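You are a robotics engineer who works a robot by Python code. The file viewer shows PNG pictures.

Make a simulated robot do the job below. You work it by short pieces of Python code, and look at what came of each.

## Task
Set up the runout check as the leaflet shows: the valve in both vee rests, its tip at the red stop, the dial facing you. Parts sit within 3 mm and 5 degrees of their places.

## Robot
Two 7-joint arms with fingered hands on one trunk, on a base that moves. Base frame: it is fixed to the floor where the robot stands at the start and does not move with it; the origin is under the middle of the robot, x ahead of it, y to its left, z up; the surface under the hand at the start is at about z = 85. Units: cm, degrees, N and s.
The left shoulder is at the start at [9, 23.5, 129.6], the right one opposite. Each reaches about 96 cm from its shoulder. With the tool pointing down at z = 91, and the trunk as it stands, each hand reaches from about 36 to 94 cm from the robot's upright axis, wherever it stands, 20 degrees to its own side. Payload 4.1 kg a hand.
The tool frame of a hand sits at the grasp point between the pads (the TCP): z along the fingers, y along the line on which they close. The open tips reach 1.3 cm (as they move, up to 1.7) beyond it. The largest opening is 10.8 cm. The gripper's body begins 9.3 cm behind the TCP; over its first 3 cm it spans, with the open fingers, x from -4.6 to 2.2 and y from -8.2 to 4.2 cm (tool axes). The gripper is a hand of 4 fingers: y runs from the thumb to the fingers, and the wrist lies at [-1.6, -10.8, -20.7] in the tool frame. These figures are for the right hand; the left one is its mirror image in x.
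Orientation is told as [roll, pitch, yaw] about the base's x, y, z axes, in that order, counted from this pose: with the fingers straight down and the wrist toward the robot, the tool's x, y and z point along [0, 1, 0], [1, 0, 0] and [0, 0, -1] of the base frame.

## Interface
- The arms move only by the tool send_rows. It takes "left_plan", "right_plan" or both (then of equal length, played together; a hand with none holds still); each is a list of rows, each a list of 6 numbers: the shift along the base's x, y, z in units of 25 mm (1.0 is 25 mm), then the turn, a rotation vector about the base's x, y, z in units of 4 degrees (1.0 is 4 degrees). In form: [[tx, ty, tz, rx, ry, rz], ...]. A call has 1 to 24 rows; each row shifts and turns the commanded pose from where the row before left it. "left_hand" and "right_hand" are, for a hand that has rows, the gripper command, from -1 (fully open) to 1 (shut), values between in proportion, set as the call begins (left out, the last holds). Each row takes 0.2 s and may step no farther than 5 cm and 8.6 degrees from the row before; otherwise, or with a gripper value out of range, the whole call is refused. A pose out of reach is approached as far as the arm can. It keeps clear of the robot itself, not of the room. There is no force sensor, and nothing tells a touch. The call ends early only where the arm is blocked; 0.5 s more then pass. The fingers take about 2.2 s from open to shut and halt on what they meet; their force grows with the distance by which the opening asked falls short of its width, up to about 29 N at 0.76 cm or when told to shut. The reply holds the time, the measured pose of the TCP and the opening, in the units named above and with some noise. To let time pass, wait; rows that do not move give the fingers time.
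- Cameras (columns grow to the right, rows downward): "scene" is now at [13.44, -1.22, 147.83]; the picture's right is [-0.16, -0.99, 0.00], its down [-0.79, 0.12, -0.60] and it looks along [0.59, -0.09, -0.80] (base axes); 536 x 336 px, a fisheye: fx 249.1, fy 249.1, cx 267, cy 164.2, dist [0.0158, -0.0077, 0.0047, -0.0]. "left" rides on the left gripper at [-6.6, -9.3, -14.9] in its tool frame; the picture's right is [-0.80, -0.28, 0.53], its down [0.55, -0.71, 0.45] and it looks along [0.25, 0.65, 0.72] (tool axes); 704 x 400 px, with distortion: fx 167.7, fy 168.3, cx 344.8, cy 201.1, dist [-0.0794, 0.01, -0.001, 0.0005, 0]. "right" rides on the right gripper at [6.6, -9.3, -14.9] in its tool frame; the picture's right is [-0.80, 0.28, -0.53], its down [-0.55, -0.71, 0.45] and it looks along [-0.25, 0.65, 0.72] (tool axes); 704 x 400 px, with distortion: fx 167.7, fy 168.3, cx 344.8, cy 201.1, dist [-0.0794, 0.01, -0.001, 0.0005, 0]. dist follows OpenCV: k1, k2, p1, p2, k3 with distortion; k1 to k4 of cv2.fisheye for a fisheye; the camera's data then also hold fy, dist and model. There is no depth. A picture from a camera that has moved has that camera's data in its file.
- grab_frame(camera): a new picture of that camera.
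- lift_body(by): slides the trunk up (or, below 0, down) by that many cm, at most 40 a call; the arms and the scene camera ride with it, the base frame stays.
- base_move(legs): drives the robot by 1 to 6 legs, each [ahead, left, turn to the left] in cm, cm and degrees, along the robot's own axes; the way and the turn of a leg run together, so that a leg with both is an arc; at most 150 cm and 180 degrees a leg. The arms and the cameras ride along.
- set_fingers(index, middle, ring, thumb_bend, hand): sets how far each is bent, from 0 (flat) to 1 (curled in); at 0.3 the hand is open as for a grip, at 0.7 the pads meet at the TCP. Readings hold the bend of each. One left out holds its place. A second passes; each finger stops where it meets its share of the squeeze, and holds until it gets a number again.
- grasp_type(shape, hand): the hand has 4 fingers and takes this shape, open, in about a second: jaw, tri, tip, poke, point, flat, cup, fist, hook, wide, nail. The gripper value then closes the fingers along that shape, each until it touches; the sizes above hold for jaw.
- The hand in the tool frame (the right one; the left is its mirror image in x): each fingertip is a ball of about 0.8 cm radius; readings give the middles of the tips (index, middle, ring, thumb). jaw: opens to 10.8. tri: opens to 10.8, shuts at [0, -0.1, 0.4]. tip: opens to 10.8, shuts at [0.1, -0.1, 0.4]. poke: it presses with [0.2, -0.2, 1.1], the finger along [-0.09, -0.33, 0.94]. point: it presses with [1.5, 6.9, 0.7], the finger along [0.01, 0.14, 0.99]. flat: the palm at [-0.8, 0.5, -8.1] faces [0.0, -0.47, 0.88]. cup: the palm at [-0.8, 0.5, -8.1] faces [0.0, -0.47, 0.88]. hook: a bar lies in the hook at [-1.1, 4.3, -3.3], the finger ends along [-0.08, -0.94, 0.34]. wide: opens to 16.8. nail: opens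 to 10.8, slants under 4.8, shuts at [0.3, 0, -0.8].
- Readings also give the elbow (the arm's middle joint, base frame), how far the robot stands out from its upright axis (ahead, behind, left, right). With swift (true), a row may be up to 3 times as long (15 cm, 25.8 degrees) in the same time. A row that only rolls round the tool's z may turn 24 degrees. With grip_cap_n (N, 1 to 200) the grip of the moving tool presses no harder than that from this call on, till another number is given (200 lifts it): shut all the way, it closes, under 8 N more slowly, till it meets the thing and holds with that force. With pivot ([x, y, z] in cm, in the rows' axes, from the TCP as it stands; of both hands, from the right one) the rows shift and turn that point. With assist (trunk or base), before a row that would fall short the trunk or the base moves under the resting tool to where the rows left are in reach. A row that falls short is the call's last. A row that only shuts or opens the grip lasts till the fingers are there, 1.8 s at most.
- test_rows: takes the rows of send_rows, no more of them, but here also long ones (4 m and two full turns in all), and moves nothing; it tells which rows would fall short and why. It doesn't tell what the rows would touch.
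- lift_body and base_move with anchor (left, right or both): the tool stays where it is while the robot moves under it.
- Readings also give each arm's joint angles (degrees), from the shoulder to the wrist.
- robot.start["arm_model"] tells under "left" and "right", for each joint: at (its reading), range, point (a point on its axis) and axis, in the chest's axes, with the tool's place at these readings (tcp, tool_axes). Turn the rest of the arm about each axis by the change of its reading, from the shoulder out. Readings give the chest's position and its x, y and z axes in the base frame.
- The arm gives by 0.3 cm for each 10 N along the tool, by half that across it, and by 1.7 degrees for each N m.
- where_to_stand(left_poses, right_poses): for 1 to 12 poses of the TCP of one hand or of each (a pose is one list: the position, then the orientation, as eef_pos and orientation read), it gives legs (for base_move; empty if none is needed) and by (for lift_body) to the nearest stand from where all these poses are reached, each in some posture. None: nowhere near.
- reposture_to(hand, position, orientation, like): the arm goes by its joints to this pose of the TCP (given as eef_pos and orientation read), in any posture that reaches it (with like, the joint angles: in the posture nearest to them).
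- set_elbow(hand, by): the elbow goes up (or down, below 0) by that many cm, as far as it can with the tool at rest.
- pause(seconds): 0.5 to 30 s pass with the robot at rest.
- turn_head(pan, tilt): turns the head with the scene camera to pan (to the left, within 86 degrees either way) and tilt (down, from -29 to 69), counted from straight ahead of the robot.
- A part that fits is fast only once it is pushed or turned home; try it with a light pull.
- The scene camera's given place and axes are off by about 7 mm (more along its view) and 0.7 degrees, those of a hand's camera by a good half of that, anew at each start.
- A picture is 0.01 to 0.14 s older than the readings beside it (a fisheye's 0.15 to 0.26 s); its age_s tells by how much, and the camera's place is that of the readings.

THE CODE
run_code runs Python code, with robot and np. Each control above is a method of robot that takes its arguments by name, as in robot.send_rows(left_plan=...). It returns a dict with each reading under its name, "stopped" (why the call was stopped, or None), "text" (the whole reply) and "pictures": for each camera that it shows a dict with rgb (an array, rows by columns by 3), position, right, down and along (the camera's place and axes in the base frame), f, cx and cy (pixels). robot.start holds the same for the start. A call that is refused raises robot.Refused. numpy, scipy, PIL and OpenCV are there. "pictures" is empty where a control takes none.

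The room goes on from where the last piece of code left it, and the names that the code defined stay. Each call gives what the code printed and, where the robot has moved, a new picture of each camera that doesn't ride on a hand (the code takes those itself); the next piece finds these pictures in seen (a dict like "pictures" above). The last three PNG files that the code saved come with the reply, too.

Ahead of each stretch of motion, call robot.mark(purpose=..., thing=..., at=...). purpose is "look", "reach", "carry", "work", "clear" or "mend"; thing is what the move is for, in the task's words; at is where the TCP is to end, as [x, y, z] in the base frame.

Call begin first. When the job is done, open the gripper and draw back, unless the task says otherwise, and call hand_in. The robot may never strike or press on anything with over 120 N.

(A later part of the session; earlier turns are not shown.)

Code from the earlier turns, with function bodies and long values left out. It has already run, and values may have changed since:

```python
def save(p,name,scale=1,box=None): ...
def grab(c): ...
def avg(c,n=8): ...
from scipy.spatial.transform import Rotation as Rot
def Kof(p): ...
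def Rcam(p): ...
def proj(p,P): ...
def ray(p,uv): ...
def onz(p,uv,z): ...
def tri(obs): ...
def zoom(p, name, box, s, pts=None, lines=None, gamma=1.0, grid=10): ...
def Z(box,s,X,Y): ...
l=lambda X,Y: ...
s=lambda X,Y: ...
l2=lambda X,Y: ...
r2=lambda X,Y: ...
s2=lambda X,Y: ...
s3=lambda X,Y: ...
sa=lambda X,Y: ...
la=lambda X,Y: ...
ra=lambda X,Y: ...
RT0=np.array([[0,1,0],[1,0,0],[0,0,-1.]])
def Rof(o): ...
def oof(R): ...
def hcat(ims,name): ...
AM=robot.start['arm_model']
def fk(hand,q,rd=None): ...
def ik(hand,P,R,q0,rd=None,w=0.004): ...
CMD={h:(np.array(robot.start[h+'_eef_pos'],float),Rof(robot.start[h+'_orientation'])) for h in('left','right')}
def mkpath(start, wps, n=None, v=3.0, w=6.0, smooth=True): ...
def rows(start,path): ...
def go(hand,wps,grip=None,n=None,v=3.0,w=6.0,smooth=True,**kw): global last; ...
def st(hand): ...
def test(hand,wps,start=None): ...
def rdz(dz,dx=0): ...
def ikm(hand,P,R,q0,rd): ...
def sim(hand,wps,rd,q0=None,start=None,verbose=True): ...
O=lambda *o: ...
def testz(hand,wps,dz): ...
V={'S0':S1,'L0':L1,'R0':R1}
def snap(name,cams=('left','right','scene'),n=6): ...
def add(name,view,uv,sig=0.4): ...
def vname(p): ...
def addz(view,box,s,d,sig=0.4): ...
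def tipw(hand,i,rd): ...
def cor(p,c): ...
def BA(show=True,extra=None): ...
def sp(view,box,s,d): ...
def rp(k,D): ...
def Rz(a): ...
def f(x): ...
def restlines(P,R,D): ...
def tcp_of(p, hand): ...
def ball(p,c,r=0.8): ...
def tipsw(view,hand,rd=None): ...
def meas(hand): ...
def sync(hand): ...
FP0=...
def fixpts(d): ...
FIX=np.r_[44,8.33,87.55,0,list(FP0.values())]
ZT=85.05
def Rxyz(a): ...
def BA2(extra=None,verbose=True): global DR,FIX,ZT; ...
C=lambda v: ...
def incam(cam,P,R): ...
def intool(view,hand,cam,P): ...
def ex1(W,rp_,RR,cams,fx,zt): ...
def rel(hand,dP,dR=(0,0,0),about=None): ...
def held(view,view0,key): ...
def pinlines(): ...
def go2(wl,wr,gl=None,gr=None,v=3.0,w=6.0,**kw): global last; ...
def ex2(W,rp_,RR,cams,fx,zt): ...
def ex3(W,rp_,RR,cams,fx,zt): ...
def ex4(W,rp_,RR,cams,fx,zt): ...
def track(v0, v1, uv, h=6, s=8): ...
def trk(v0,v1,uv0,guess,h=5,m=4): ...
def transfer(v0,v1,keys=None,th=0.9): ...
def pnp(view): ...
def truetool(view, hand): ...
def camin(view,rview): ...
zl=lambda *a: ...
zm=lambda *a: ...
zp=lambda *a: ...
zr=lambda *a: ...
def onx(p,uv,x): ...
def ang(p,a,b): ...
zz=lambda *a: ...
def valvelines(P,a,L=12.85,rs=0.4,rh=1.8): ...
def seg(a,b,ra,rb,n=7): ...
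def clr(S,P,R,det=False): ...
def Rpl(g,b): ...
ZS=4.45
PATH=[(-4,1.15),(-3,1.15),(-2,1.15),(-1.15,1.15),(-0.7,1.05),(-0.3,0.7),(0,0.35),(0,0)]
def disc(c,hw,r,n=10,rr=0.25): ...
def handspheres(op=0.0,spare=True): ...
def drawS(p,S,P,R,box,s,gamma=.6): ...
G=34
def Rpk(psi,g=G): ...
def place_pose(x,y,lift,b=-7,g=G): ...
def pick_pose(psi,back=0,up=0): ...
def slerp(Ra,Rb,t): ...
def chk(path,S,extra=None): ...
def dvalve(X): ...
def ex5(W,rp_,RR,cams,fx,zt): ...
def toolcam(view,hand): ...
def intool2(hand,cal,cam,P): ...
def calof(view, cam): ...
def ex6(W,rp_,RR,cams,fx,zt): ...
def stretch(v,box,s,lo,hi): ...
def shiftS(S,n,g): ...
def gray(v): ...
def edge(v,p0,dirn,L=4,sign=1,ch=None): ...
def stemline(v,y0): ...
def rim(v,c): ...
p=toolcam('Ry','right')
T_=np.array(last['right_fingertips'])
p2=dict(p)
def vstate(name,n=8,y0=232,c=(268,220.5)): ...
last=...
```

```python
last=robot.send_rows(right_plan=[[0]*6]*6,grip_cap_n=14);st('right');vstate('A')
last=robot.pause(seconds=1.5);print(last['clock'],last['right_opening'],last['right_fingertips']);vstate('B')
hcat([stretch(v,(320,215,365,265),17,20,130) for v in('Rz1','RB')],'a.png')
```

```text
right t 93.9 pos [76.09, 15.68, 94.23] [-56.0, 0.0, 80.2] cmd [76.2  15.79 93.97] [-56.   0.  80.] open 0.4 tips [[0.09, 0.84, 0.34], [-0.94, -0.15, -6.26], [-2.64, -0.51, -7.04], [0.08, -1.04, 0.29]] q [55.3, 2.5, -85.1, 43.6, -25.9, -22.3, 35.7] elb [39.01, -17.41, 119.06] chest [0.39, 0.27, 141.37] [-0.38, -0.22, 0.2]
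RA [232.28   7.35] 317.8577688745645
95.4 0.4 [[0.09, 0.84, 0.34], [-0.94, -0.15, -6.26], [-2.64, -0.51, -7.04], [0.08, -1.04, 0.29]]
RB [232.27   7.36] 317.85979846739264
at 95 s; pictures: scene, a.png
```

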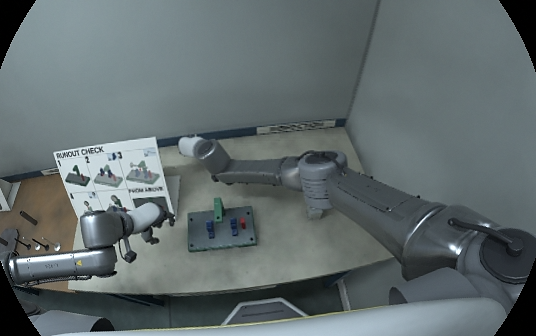

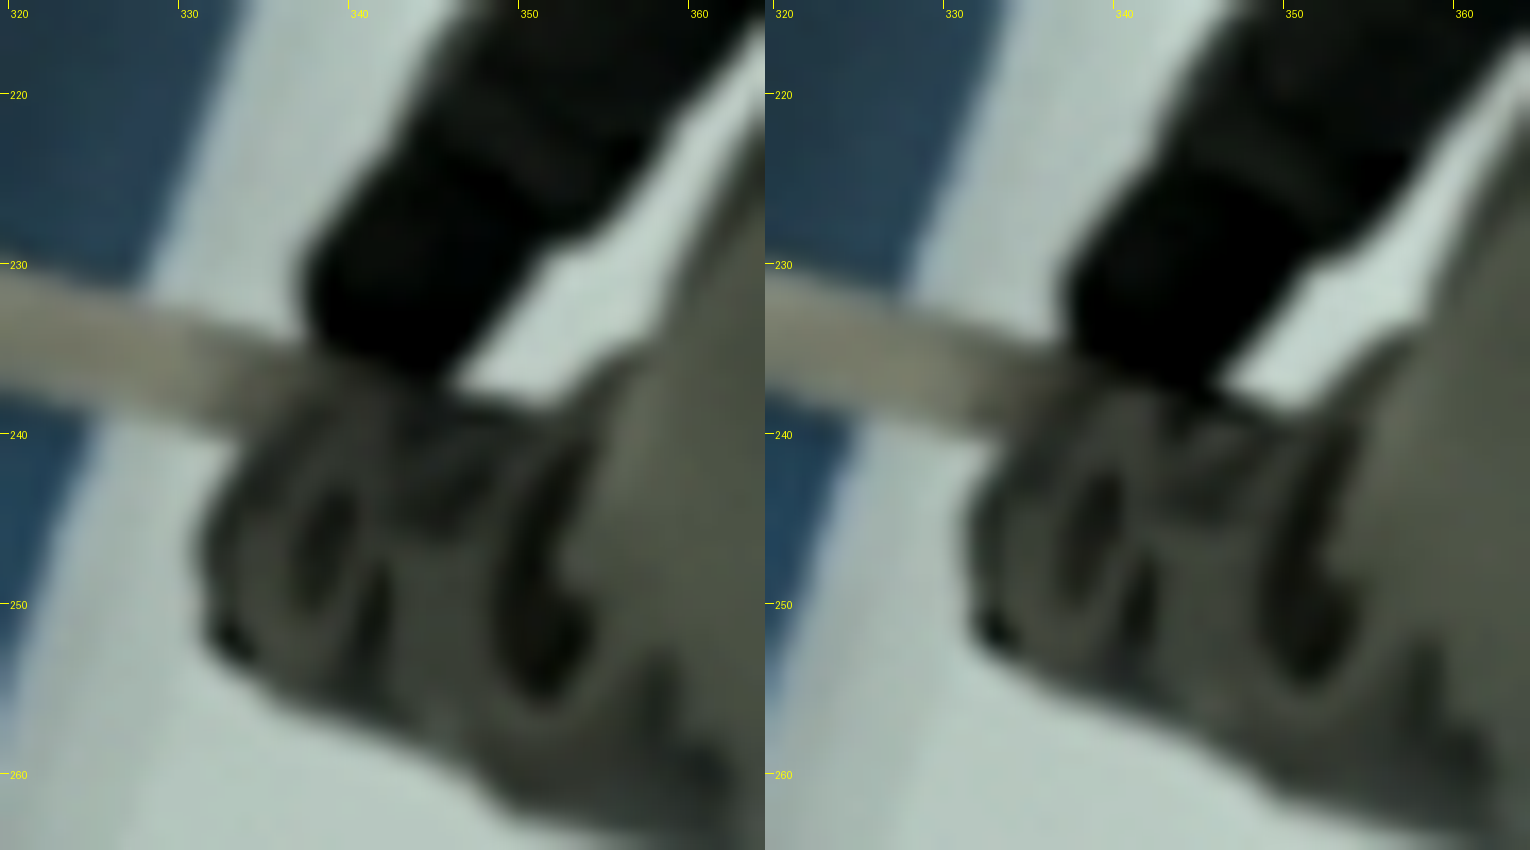

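```python
PC=np.array([0.09,-0.1,0.33])
def vpose(x,y,z,t,psi,b=0):
    R=Rz(psi)@Rot.from_euler('x',t-56,degrees=True).as_matrix()@RT0
    a=R@np.array([np.cos(np.radians(G)),0,np.sin(np.radians(G))])
    R=Rot.from_rotvec(a*np.radians(-b)).as_matrix()@R
    return (np.array([x,y,z])-R@PC,R)
P0=CMD['right'][0]+CMD['right'][1]@PC;print(P0)
wps=[vpose(P0[0],P0[1],P0[2]+1.3,0,80)]
for s_ in(.2,.4,.6,.8,1):
    t=65*s_;wps.append(vpose(P0[0]+(66-P0[0])*s_,P0[1]+(4-P0[1])*s_,86.6+8.7*np.cos(np.radians(t))+1.8*np.sin(np.radians(t)),t,80-35*s_))
r=test('right',wps)
if 'every row' in r['text']:
    robot.mark(purpose='carry',thing='valve to the vee rests',at=[44.2,6.5,92.3])
    go('right',wps,v=1.0,w=4.2)
    snap('C',n=8)
    hcat([zoom(V[v],None,(258,190,365,275),7,gamma=.7) for v in('RB','RC')],'a.png');save(V['LC'],'b.png',2)
```

```text
[76.41 15.66 93.71]
every row is in reach
right fingertips at the last pose, as now bent (base frame): [[66.5, 4.6, 92.0], [67.2, 2.4, 98.4], [68.3, 0.8, 98.8], [65.2, 3.3, 92.1]]
right t 101.4 pos [66.03, 3.95, 92.32] [8.9, -0.1, 45.0] cmd [66.17  3.97 92.22] [ 9.  0. 45.] open 0.01 tips [[0.13, 0.33, 0.46], [-0.94, -0.15, -6.26], [-2.67, -0.43, -7.18], [0.15, -0.61, 0.31]] q [56.2, 26.4, -80.0, 80.3, 50.9, -34.9, 33.2] elb [40.93, -32.48, 123.15] chest [0.61, 0.24, 141.07] [-0.38, -0.22, 0.2]
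at 101 s; pictures: scene, a.png, b.png
```

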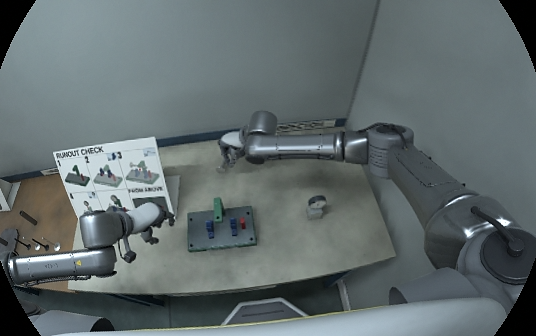

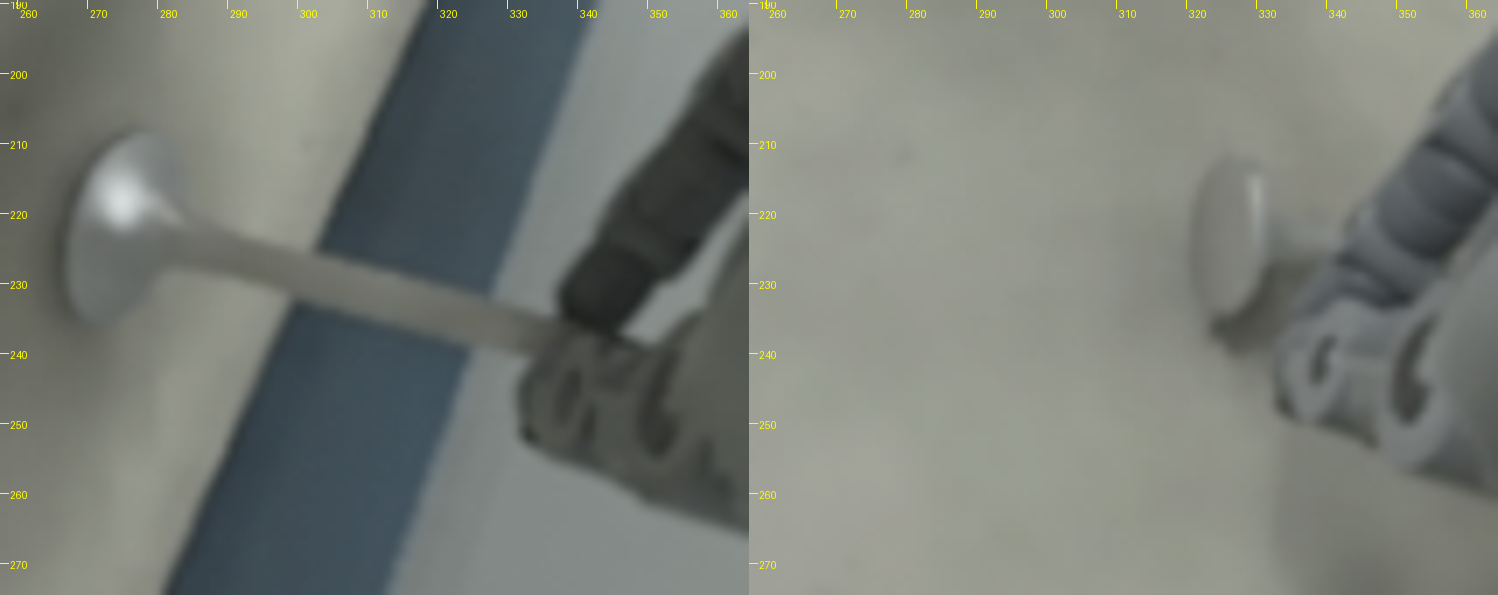

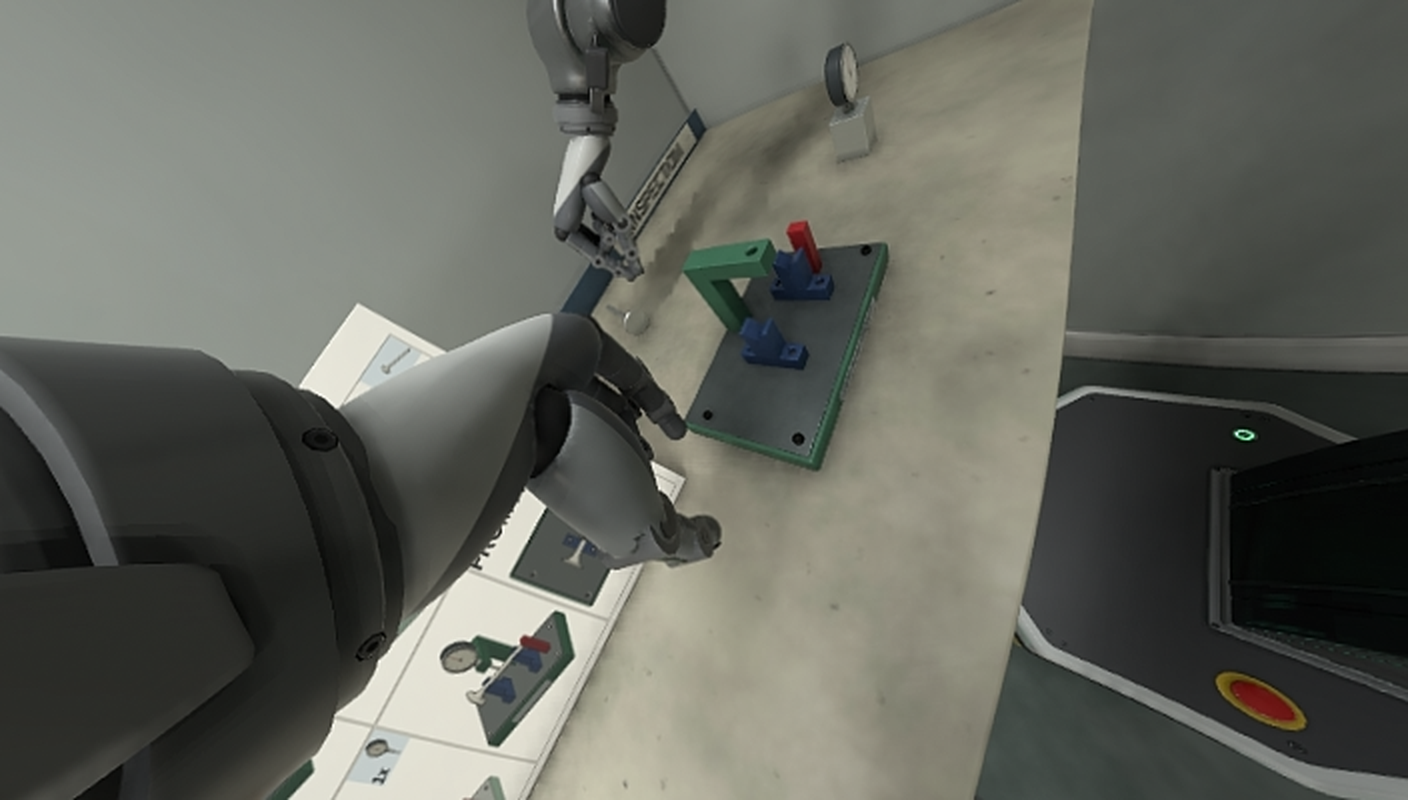

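```python
snap('D',n=16)
def st2(v,box,s,lo,hi,lines=None):
    p=C(v);p['rgb']=np.clip((p['rgb'].astype(float)-lo)/(hi-lo)*255,0,255).astype(np.uint8);return zoom(p,None,box,s,lines=lines)
hcat([st2('LD',(290,125,340,175),16,50,190),st2('RD',(310,200,360,250),16,50,170)],'a.png');st2('SD',(200,135,260,190),18,40,170).save('b.png');save(V['RD'],'c.png',2)
```

```text
at 101 s; pictures: a.png, b.png, c.png
```

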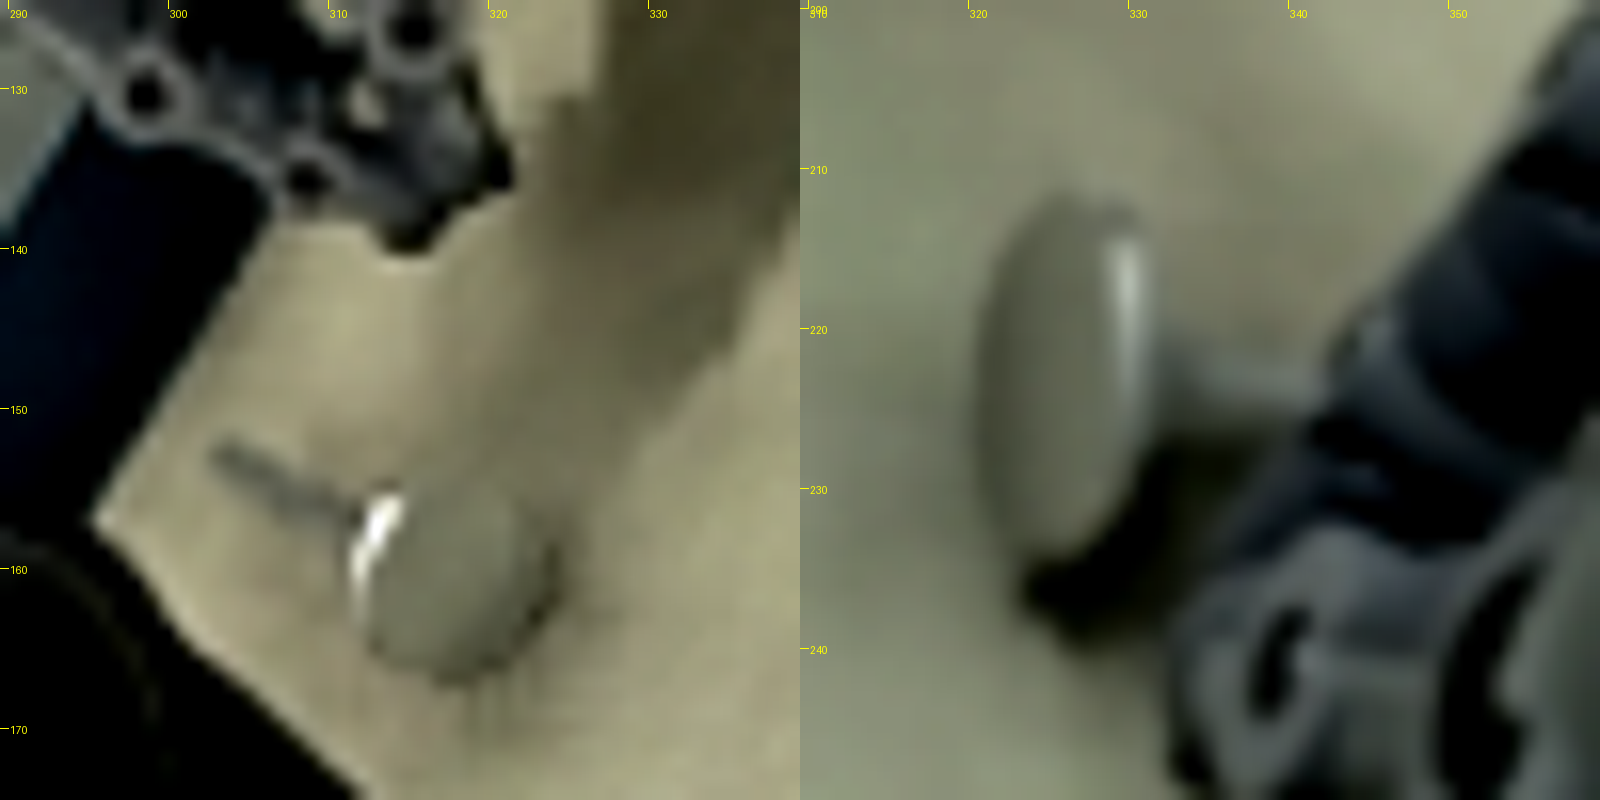

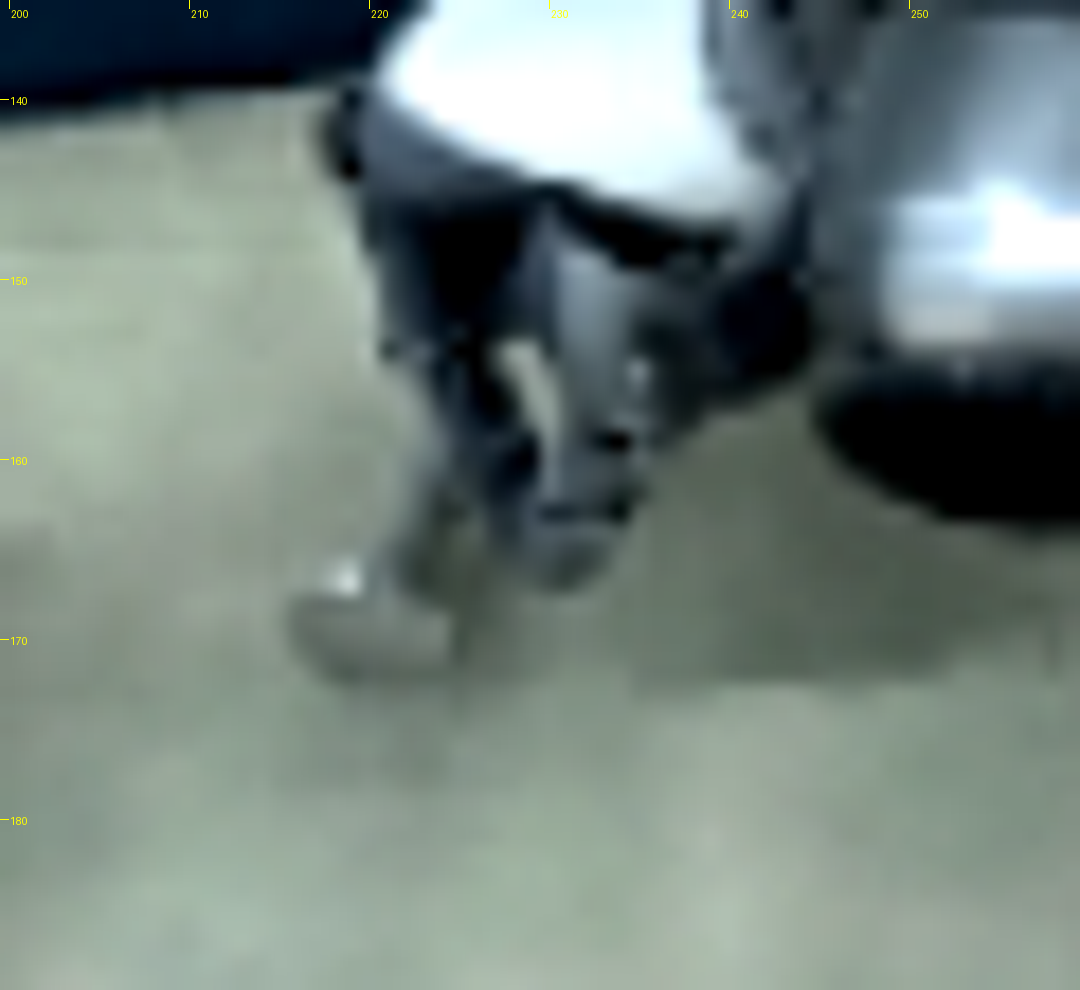

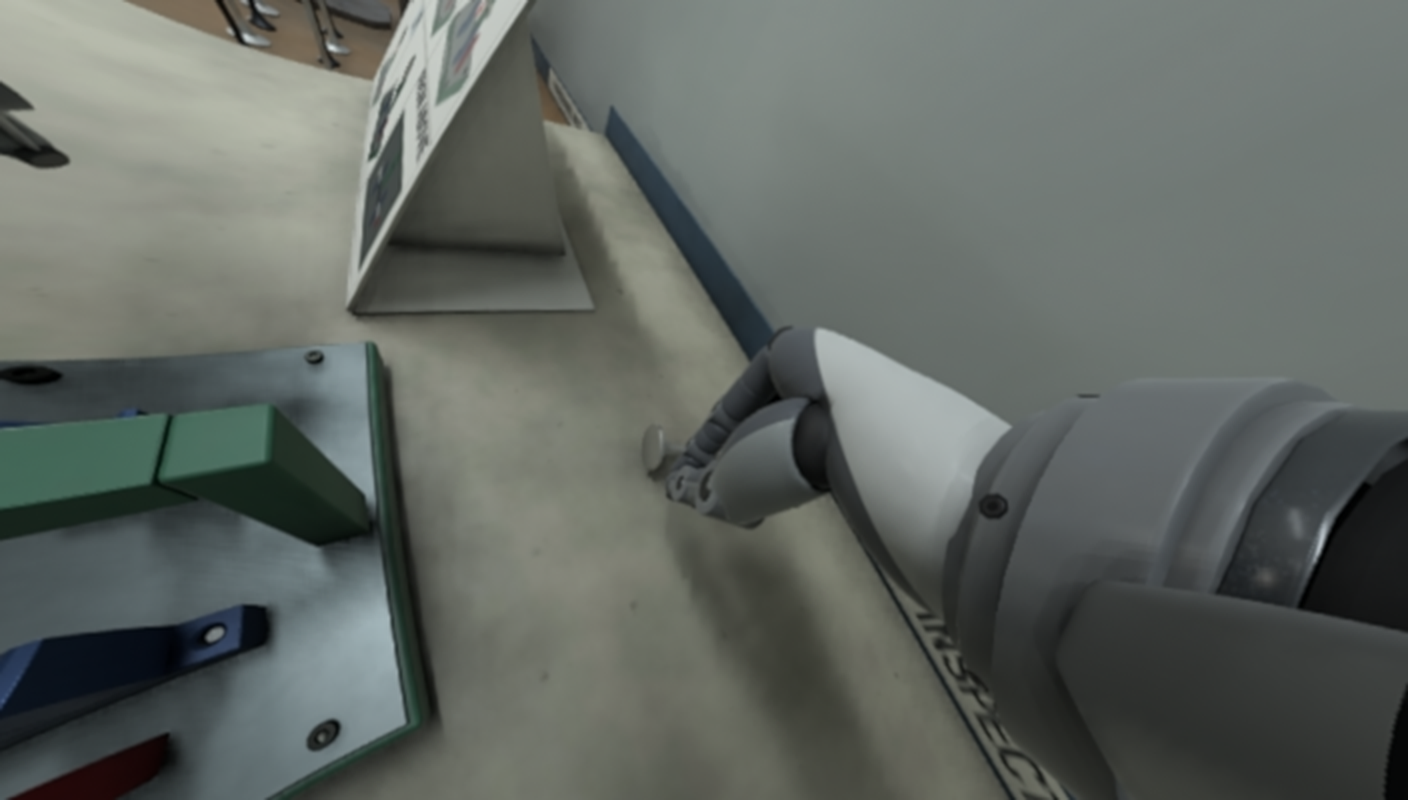

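```python
transfer('Lp','LD',['screwFL','screwNR','screwNL','hole','armNL']);pnp('LD')
hc=[(C('LD'),Z((290,125),16,457,578)),(C('RD'),Z((310,200),16,1058-800,375))]
print(tri(hc),[onz(*o,ZT+1.79) for o in hc]);tip_=onz(C('LD'),Z((290,125),16,212,452),ZT+0.42);print('tip',tip_,np.linalg.norm(tip_-tri(hc)[0]))
print('stem',onz(C('RD'),Z((310,200),16,1320-800,393),ZT+1.5))
H0=tri(hc)[0];H0[2]=ZT+1.79;a0=(tip_-H0)/np.linalg.norm(tip_-H0);print(H0,a0,np.degrees(np.arctan2(a0[1],a0[0])))
def valvelines(P,a,L=12.88,rs=0.42,rh=1.8):
    a=np.array(a,float)/np.linalg.norm(a);u=np.cross(a,[0.3,0.2,1.]);u/=np.linalg.norm(u);w=np.cross(a,u);th=np.linspace(0,2*np.pi,25)
    cir=lambda h,r:P+a*h+r*(np.outer(np.cos(th),u)+np.outer(np.sin(th),w))
    return [cir(0,rh),cir(0.3,rh),cir(1.5,rs),cir(6,rs),cir(L,rs),np.array([P,P+a*L])]
ln=valvelines(H0,a0)
hcat([st2('LD',(290,125,340,175),16,50,190,ln),st2('RD',(310,200,360,250),16,50,170,ln)],'a.png')
```

```text
screwFL [-0.8  1. ] 0.99; screwNR [-0.6  1. ] 0.98; screwNL [-0.9  1.2] 0.99; hole [-0.6  1.3] 0.91; armNL [-0.6  1.2] 0.98; 
LD 5 [ 0.05 -0.1  -0.01  0.11  0.12 -0.06] rms 0.6611496068827295
(array([67.83,  8.05, 86.88]), [array([-0.3,  0. ]), array([-0.3,  0.5])]) [array([67.54,  8.1 , 86.98]), array([67.85,  8.08, 86.98])]
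tip [80.43  4.09 85.61] 13.27342555051614
stem [70.63  7.28 86.69]
[67.83  8.05 86.98] [ 0.95 -0.3  -0.1 ] -17.444895517857287
at 101 s; pictures: a.png
```

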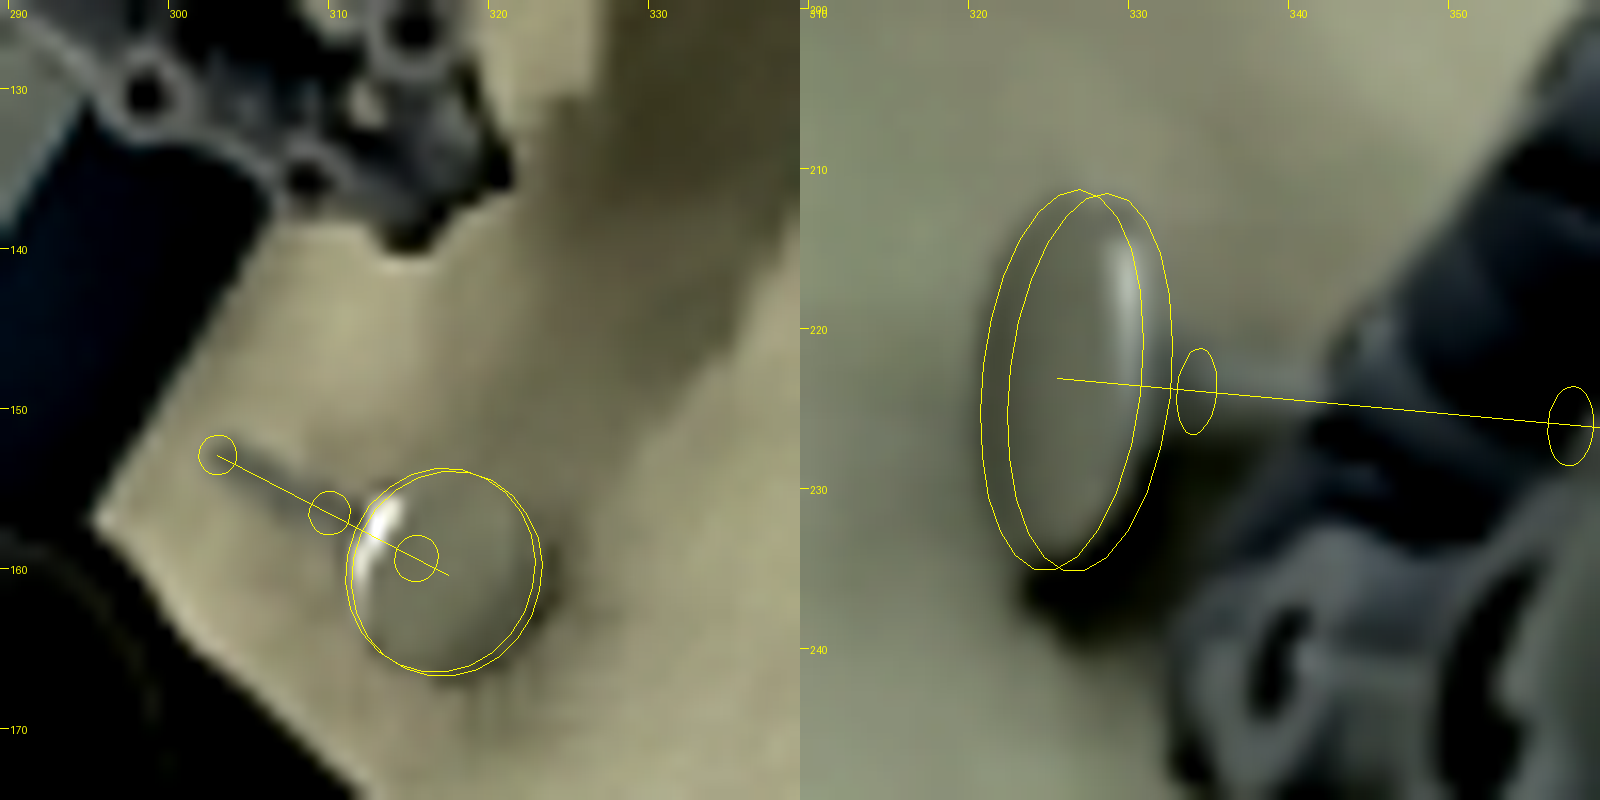

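```python
def mirror(S): S=S.copy();S[:,0]*=-1;return S
FO=FIX[:3].copy();RF=Rz(FIX[3]);print(FO,FIX[3],dict(zip(FP0,np.round(FIX[4:],2))))
SL=mirror(handspheres(-0.03));SLo=mirror(handspheres(0.45));ys=np.arange(0.5,3.2,0.05)
def headclr(S,g,c):
    X=S[:,:3]@Rpl(-g,0).T;s_=c-X[:,1];r=np.hypot(X[:,0],X[:,2])
    prof=np.array([(0,0),(0,.9),(0,1.8),(.15,1.8),(.3,1.8),(.55,1.3),(.8,.85),(1.2,.6),(1.6,.45)])
    return (np.min(np.hypot(s_[:,None]-prof[:,0],r[:,None]-prof[:,1]),1)-S[:,3]).min()
for b in(-20,-15,-10,0):
    for g in(20,24,28,32,36):
        R=Rpl(-g,b)
        ce=np.array([min(clr(SL,np.array([x,y,ZS+z]),R) for x,z in PATH[:4]) for y in ys]);cf=np.array([min(clr(SL,np.array([0,y,ZS]),R),clr(SLo,np.array([0,y,ZS]),R)) for y in ys])
        print('b%d g%d entry %.2f at %.2f | seat'%(b,g,ce.max(),ys[ce.argmax()]),[(y,round(float(cf[np.abs(ys-y).argmin()]),2)) for y in(1.3,1.5,1.7,1.9)],'head %.2f'%headclr(SL,g,5.1))
```

```text
[44.01  8.21 87.65] 0.5337522940679692 {'py': np.float64(3.7), 'px': np.float64(2.0), 'sx': np.float64(4.5), 'sR': np.float64(-8.59), 'sL': np.float64(10.37), 'sz': np.float64(0.12), 'H': np.float64(8.92), 'aw': np.float64(1.08), 'an': np.float64(-1.07), 'af': np.float64(6.61), 'at': np.float64(1.51), 'rx': np.float64(0.77), 'rL': np.float64(-6.14), 'rR': np.float64(-7.27), 'rH': np.float64(5.28), 'pH': np.float64(1.57)}
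b-20 g20 entry 0.45 at 1.90 | seat [(1.3, -0.11), (1.5, 0.09), (1.7, 0.26), (1.9, 0.07)] head 1.16
b-20 g24 entry 0.51 at 1.80 | seat [(1.3, 0.17), (1.5, 0.36), (1.7, 0.23), (1.9, 0.04)] head 0.90
b-20 g28 entry 0.57 at 1.75 | seat [(1.3, 0.34), (1.5, 0.37), (1.7, 0.2), (1.9, 0.01)] head 0.62
b-20 g32 entry 0.57 at 1.60 | seat [(1.3, 0.48), (1.5, 0.32), (1.7, 0.16), (1.9, -0.02)] head 0.30
b-20 g36 entry 0.57 at 1.50 | seat [(1.3, 0.44), (1.5, 0.26), (1.7, 0.11), (1.9, -0.04)] head -0.00
b-15 g20 entry 0.42 at 1.95 | seat [(1.3, -0.15), (1.5, 0.05), (1.7, 0.24), (1.9, 0.04)] head 1.16
b-15 g24 entry 0.48 at 1.90 | seat [(1.3, 0.13), (1.5, 0.33), (1.7, 0.21), (1.9, 0.01)] head 0.90
b-15 g28 entry 0.52 at 1.85 | seat [(1.3, 0.4), (1.5, 0.32), (1.7, 0.16), (1.9, -0.01)] head 0.62
b-15 g32 entry 0.58 at 1.75 | seat [(1.3, 0.45), (1.5, 0.27), (1.7, 0.1), (1.9, -0.05)] head 0.30
b-15 g36 entry 0.64 at 1.70 | seat [(1.3, 0.39), (1.5, 0.21), (1.7, 0.05), (1.9, -0.11)] head -0.00
b-10 g20 entry 0.40 at 2.00 | seat [(1.3, -0.15), (1.5, 0.05), (1.7, 0.21), (1.9, 0.02)] head 1.16
b-10 g24 entry 0.46 at 1.95 | seat [(1.3, 0.13), (1.5, 0.33), (1.7, 0.16), (1.9, -0.01)] head 0.90
b-10 g28 entry 0.51 at 1.90 | seat [(1.3, 0.4), (1.5, 0.28), (1.7, 0.1), (1.9, -0.06)] head 0.62
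b-10 g32 entry 0.56 at 1.85 | seat [(1.3, 0.41), (1.5, 0.22), (1.7, 0.05), (1.9, -0.12)] head 0.30
b-10 g36 entry 0.61 at 1.80 | seat [(1.3, 0.34), (1.5, 0.17), (1.7, -0.01), (1.9, -0.17)] head -0.00
b0 g20 entry 0.39 at 2.10 | seat [(1.3, -0.15), (1.5, 0.05), (1.7, 0.14), (1.9, -0.04)] head 1.16
b0 g24 entry 0.43 at 2.05 | seat [(1.3, 0.13), (1.5, 0.27), (1.7, 0.08), (1.9, -0.1)] head 0.90
b0 g28 entry 0.47 at 2.00 | seat [(1.3, 0.33), (1.5, 0.22), (1.7, 0.03), (1.9, -0.15)] head 0.62
b0 g32 entry 0.52 at 2.00 | seat [(1.3, 0.33), (1.5, 0.17), (1.7, -0.02), (1.9, -0.2)] head 0.30
b0 g36 entry 0.56 at 1.95 | seat [(1.3, 0.25), (1.5, 0.1), (1.7, -0.07), (1.9, -0.25)] head -0.00
at 101 s; pictures: none, as the robot has not moved
```

```python
GL=26;CL=5.05;PCL=np.array([-0.05,-0.1,0.35])
def lpose(P,yaw,slope=0,b=0,g=None):
    # pinch centre P; head direction = Rz(yaw)@y raised by slope
    R=Rz(yaw)@Rot.from_euler('x',slope,degrees=True).as_matrix()@Rpl(-(g or GL),b);return (np.array(P,float)-R@PCL,R)
def lplace(x,y,lift,b=-15): return lpose(FO+RF@[x,y,ZS+lift],FIX[3],0,b)
yawv=np.degrees(np.arctan2(-a0[1],-a0[0]))-90;slv=np.degrees(np.arcsin(-a0[2]));gp=H0+a0*CL;print(yawv,slv,gp)
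pk=lpose(gp,yawv,slv);print(pk[0],oof(pk[1]))
prel=(pk[0]-pk[1][:,2]*5,pk[1]);Rl0=CMD['left'][1]
wl=[(np.array([44,21,102.]),slerp(Rl0,pk[1],.15)),(np.array([57,13,103.]),slerp(Rl0,pk[1],.6)),(np.array([67.5,8.3,97.]),slerp(Rl0,pk[1],.95)),prel]
wc=[lpose(gp+[0,0,1.2],yawv,slv),lpose([63,9.5,96],50,3),lpose([50,11,98.3],15,0),lpose([40.5,10.5,98.3],2,0,-8),lplace(-5,1.9,1.2),lplace(0,1.9,1.2),lplace(0,1.75,0)]
rd=rdz(0);res=sim('left',wl+[pk]+wc,rd)
for q,e,m in res[3:6]: print(np.round(fk('left',q,rd)[2][3:],0).tolist())
r=test('left',wl+[pk]+wc)
wr=[(np.array([63,-1,99.]),O(6,0,38)),(np.array([52,-11,104.]),O(2,0,12)),(np.array([45.5,-15,103.]),O(0,0,0))]
r=test('right',wr)
print(np.round(fk('left',last['left_joint angles'],rd)[2],0).tolist(),np.round(fk('right',last['right_joint angles'],rd)[2],0).tolist())
```

```text
72.55510448214272 5.919705983763749 [72.62  6.54 86.46]
[72.49  6.69 86.77] [-20.08   0.    72.56]
   [ 44.  21. 102.] [ -2.  -3. -23.] q [  67.   73. -122.  136.  -14.  -48.  108.] err 0.0 margin 8 j4 elb [ 31.  56. 141.]
   [ 57.  13. 103.] [-12.  -5.  28.] q [  68.   48. -105.  126.   17.  -86.  143.] err 0.0 margin 18 j4 elb [ 41.  44. 134.]
   [67.5  8.3 97. ] [-19.  -1.  67.] q [  53.   24.  -78.   89.   21. -101.  151.] err 0.0 margin 14 j6 elb [ 40.  32. 120.]
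   [70.85  7.2  91.47] [-20.   0.  73.] q [ 49.  13. -72.  69.  14. -93. 148.] err 0.0 margin 22 j6 elb [ 39.  25. 117.]
   [72.49  6.69 86.77] [-20.   0.  73.] q [ 49.   7. -73.  53.  13. -83. 147.] err 0.0 margin 25 j7 elb [ 38.  21. 116.]
   [72.49  6.69 87.97] [-20.   0.  73.] q [ 49.   8. -72.  56.  13. -85. 147.] err 0.0 margin 25 j7 elb [ 38.  22. 116.]
   [62.92  9.69 96.3 ] [-23.  -0.  50.] q [ 47.  34. -82. 104.  11. -91. 145.] err 0.0 margin 24 j6 elb [ 37.  39. 120.]
   [50.05 11.22 98.59] [-26.   0.  15.] q [ 48.  55. -99. 127.  -7. -66. 138.] err 0.0 margin 17 j4 elb [ 33.  50. 127.]
   [40.63 10.7  98.58] [-26.   8.   2.] q [  63.   58. -122.  134.  -13.  -57.  148.] err 0.0 margin 10 j4 elb [ 36.  50. 134.]
   [39.17 10.26 93.56] [-26.  15.   1.] q [  60.   55. -122.  128.   -9.  -50.  148.] err 0.0 margin 16 j4 elb [ 36.  49. 132.]
   [44.17 10.31 93.56] [-26.  15.   1.] q [  65.   54. -121.  122.   -4.  -43.  147.] err 0.0 margin 22 j4 elb [ 38.  48. 134.]
   [44.17 10.16 92.36] [-26.  15.   1.] q [  63.   53. -121.  120.   -5.  -42.  147.] err 0.0 margin 24 j4 elb [ 38.  48. 132.]
[[39.0, 25.0, 117.0], [45.0, 18.0, 112.0], [59.0, -1.0, 110.0], [62.0, 2.0, 106.0]]
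[[38.0, 21.0, 116.0], [45.0, 15.0, 110.0], [61.0, -1.0, 106.0], [63.0, 2.0, 102.0]]
[[38.0, 22.0, 116.0], [45.0, 16.0, 111.0], [61.0, -1.0, 107.0], [63.0, 2.0, 103.0]]
left hand would fall short: row 4, 5, 6, 7 (row 4: the arm would meet the other arm; short by 6.4 cm and 6.0 degrees; another posture of the arm reaches the last pose; with assist the robot looks for a place from which the rows are in reach)
left fingertips at the last pose, as now bent (base frame): [[47.4, 10.1, 91.2], [45.0, 13.3, 96.6], [44.6, 15.3, 96.7], [40.9, 10.4, 92.9]]
every row is in reach
right fingertips at the last pose, as now bent (base frame): [[45.7, -14.9, 102.7], [45.1, -16.0, 109.4], [44.8, -17.8, 110.2], [44.7, -14.9, 102.8]]
[[8.0, 17.0, 141.0], [8.0, 24.0, 141.0], [11.0, 35.0, 138.0], [17.0, 59.0, 129.0], [22.0, 52.0, 123.0], [34.0, 33.0, 117.0], [36.0, 31.0, 113.0]] [[8.0, -17.0, 141.0], [9.0, -24.0, 142.0], [19.0, -27.0, 136.0], [42.0, -33.0, 123.0], [48.0, -25.0, 118.0], [62.0, -7.0, 112.0], [64.0, -4.0, 108.0]]
at 101 s; pictures: scene
```

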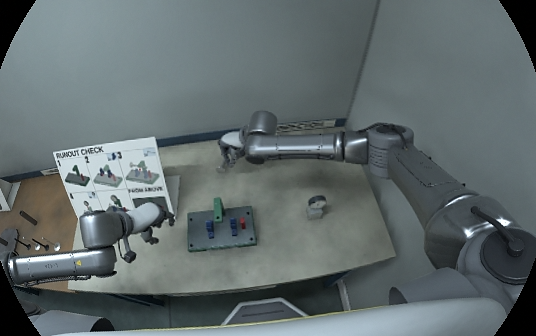

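```python
def axes_w(hand,q,rd):
    m=AM[hand];Cc=np.array(rd['chest axes']).T;R=np.eye(3);out=[]
    for i in range(7):
        a=np.array(m['axis'][i]);a=a/np.linalg.norm(a);out.append(Cc@R@a);R=R@Rot.from_rotvec(a*np.radians(q[i]-m['at'][i])).as_matrix()
    return out
rs_=dict(robot.start);rs_['chest position']=list(np.array(robot.start['chest position'])+[.55,-.2,-.33])
for h,uv in(('left',Z((0,0),3,320,165)),('right',Z((0,0),3,1050,120))):
    q=robot.start[h+'_joint angles'];pts=fk(h,q,rs_)[2];ax=axes_w(h,q,rs_)[5];ts=np.arange(-15,15,.1)
    e=np.linalg.norm(proj(C('S00'),pts[5]+np.outer(ts,ax))-uv,axis=1);print(h,'cap offset',ts[e.argmin()],e.min(),pts[5],ax)
wr=[(np.array([64,0,98.]),O(7,0,40)),(np.array([54,-13,104.]),O(3,0,16)),(np.array([46.4,-21.5,102.]),O(0,0,2))]
r=test('right',wr)
if 'every row' in r['text']:
    robot.mark(purpose='clear',thing='valve',at=[46.4,-21.5,102])
    go('right',wr,grip=0.0,v=2.6,grip_cap_n=20)
    snap('E',n=8)
    r=test('left',wl+[pk]+wc)
    for q,e,m in res[1:6]:
        pts=fk('left',q,rd)[2];print(np.round(pts[3:6],0).tolist(),axes_w('left',q,rd)[5])
    save(V['RE'],'a.png',2)
```

```text
left cap offset 10.099999999999909 1.7702158929264475 [ 53.1   19.97 140.5 ] [-0.75 -0.34 -0.57]
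right cap offset -10.300000000000017 0.15208019717708224 [ 52.36 -26.48 136.97] [ 0.56 -0.71  0.43]
every row is in reach
right fingertips at the last pose, as now bent (base frame): [[46.6, -21.4, 101.7], [46.1, -22.5, 108.4], [45.8, -24.3, 109.2], [45.6, -21.4, 101.8]]
STOPPED stopped in row 11 (right hand): the arm was blocked; the commanded pose is now the measured one
right t 103.9 pos [58.51, -7.28, 102.81] [4.5, -0.2, 25.8] cmd [ 58.51  -7.28 102.81] [ 4.5 -0.2 25.8] open 5.38 tips [[0.04, 3.52, 0.45], [-0.95, -0.34, -5.13], [-2.67, -0.82, -5.98], [-0.29, -3.49, 0.26]] q [47.6, 46.4, -71.7, 117.1, 27.9, -60.5, 63.8] elb [34.89, -45.75, 124.8] chest [0.39, 0.16, 141.09] [-0.38, -0.22, 0.2]
left hand would fall short: row 5, 6 (row 5: the arm would meet the other arm; short by 2.9 cm and 0.0 degrees; another posture of the arm reaches the last pose; with assist the robot looks for a place from which the rows are in reach)
left fingertips at the last pose, as now bent (base frame): [[47.2, 10.2, 91.2], [44.8, 13.3, 96.6], [44.4, 15.4, 96.7], [40.7, 10.4, 92.9]]
[[41.0, 44.0, 134.0], [42.0, 35.0, 128.0], [43.0, 13.0, 122.0]] [-0.71  0.42 -0.57]
[[40.0, 32.0, 120.0], [45.0, 22.0, 117.0], [55.0, 1.0, 116.0]] [-0.82 -0.07 -0.57]
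[[39.0, 25.0, 117.0], [45.0, 18.0, 112.0], [59.0, -1.0, 110.0]] [-0.78 -0.2  -0.59]
[[38.0, 21.0, 116.0], [45.0, 15.0, 110.0], [61.0, -1.0, 106.0]] [-0.78 -0.21 -0.6 ]
[[38.0, 22.0, 116.0], [45.0, 16.0, 111.0], [61.0, -1.0, 107.0]] [-0.77 -0.22 -0.6 ]
at 104 s; pictures: scene, a.png
```

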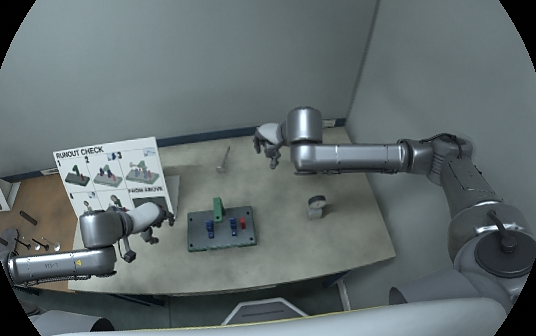

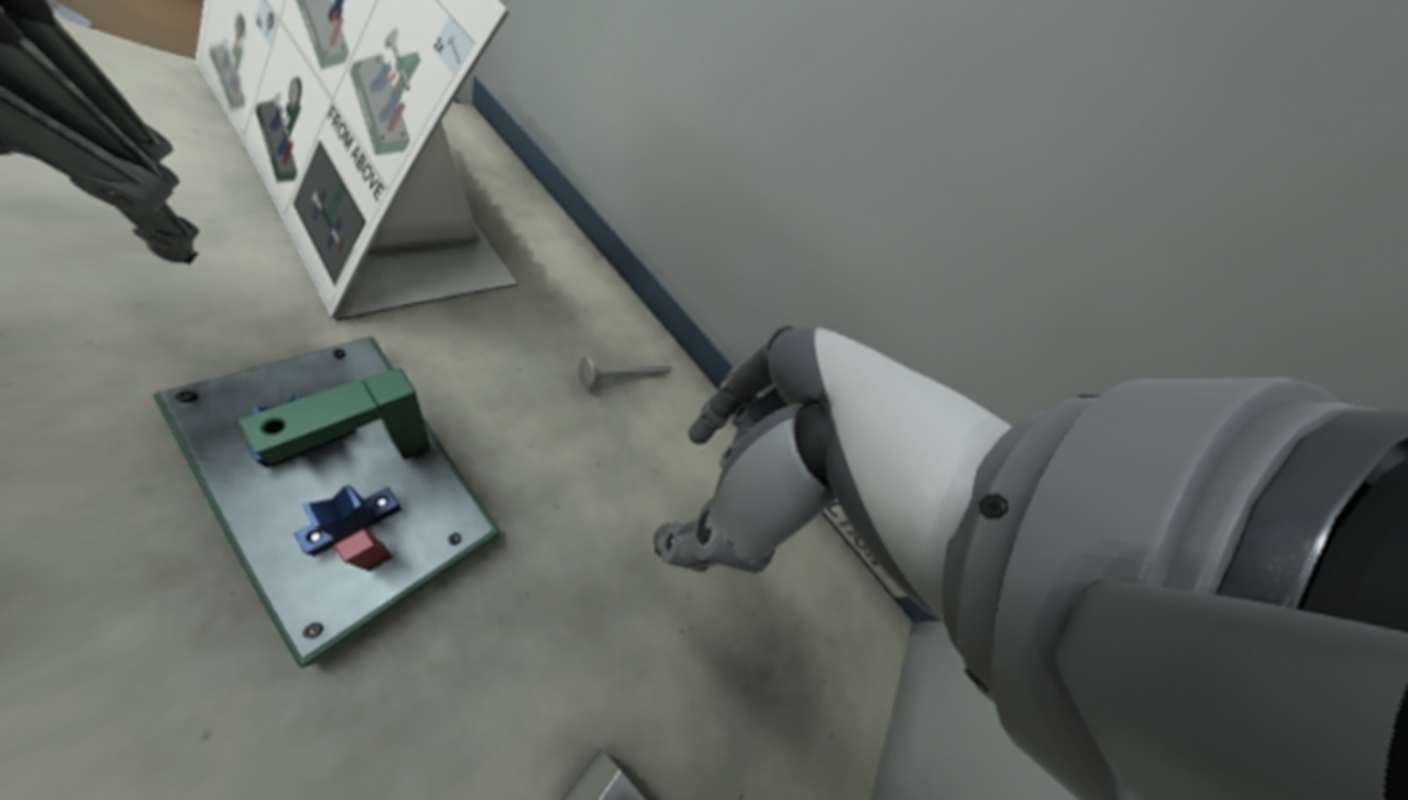

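```python
print(last['text'])
for uv in((1112,456),(1400,482)): print('floor line',onz(C('La'),Z((0,0),2,*uv),0))
for uv in((935,440),(1400,322)): print('floor line',onz(C('Lb'),Z((0,0),2,*uv),0))
print(tri([(C('La'),Z((0,0),2,600,190)),(C('L00'),Z((0,0),2,1180,40))]))
def planeint(p,uv,x): v=ray(p,uv);return p['position']+v*(x-p['position'][0])/v[0]
for x in(86,88): print('corner',planeint(C('La'),Z((0,0),2,600,190),x),planeint(C('L00'),Z((0,0),2,1180,40),x))
save(V['SE'],'a.png',3);save(V['LE'],'b.png',2)
```

```text
clock: 103.9
left_eef_pos: [40.99, 24.72, 96.54]
left_orientation: [0.2, 0.0, -40.2]
left_opening: 5.25
left_shape: tip
left_bend: [0.51, 0.93, 0.95, 0.5]
left_fingertips: [[-0.03, 3.3, 0.35], [0.91, -0.37, -5.04], [2.68, -0.84, -6.02], [0.26, -3.5, 0.33]]
left_joint angles: [20.7, 74.5, -73.1, 132.8, 8.2, -37.9, 52.6]
left_elbow: [16.87, 59.28, 129.69]
right_eef_pos: [58.51, -7.28, 102.81]
right_orientation: [4.5, -0.2, 25.8]
right_opening: 5.38
right_shape: tip
right_bend: [0.5, 0.93, 0.95, 0.5]
right_fingertips: [[0.04, 3.52, 0.45], [-0.95, -0.34, -5.13], [-2.67, -0.82, -5.98], [-0.29, -3.49, 0.26]]
right_joint angles: [47.6, 46.4, -71.7, 117.1, 27.9, -60.5, 63.8]
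right_elbow: [34.89, -45.75, 124.8]
right joints allow a turn about the tool's z of: [70.0, -50.0]
trunk travel left (down, up): [-91.9, 2.1]
robot x, y, heading: [-0.38, -0.22, 0.2]
stands out: [64.3, 28.9, 66.5, 52.3]
chest position: [0.39, 0.16, 141.09]
chest axes: [[1.0, -0.0002, -0.0031], [0.0002, 1.0, -0.001], [0.0031, 0.001, 1.0]]
head pan, tilt: [-9.0, 53.1]
stopped in row 11 (right hand): the arm was blocked; the commanded pose is now the measured one
floor line [ -2.81 -49.12   0.  ]
floor line [-36.05 -49.76   0.  ]
floor line [ 12.1  -49.86   0.  ]
floor line [-69.18 -50.12   0.  ]
(array([ 86.45, -45.67, 103.28]), [array([0.1, 5.9]), array([ 19.3, -16.6])])
corner [ 86.   -46.98 104.52] [ 86.   -42.63 103.08]
corner [ 88.   -48.83 103.9 ] [ 88.   -46.08 101.06]
at 104 s; pictures: a.png, b.png
```

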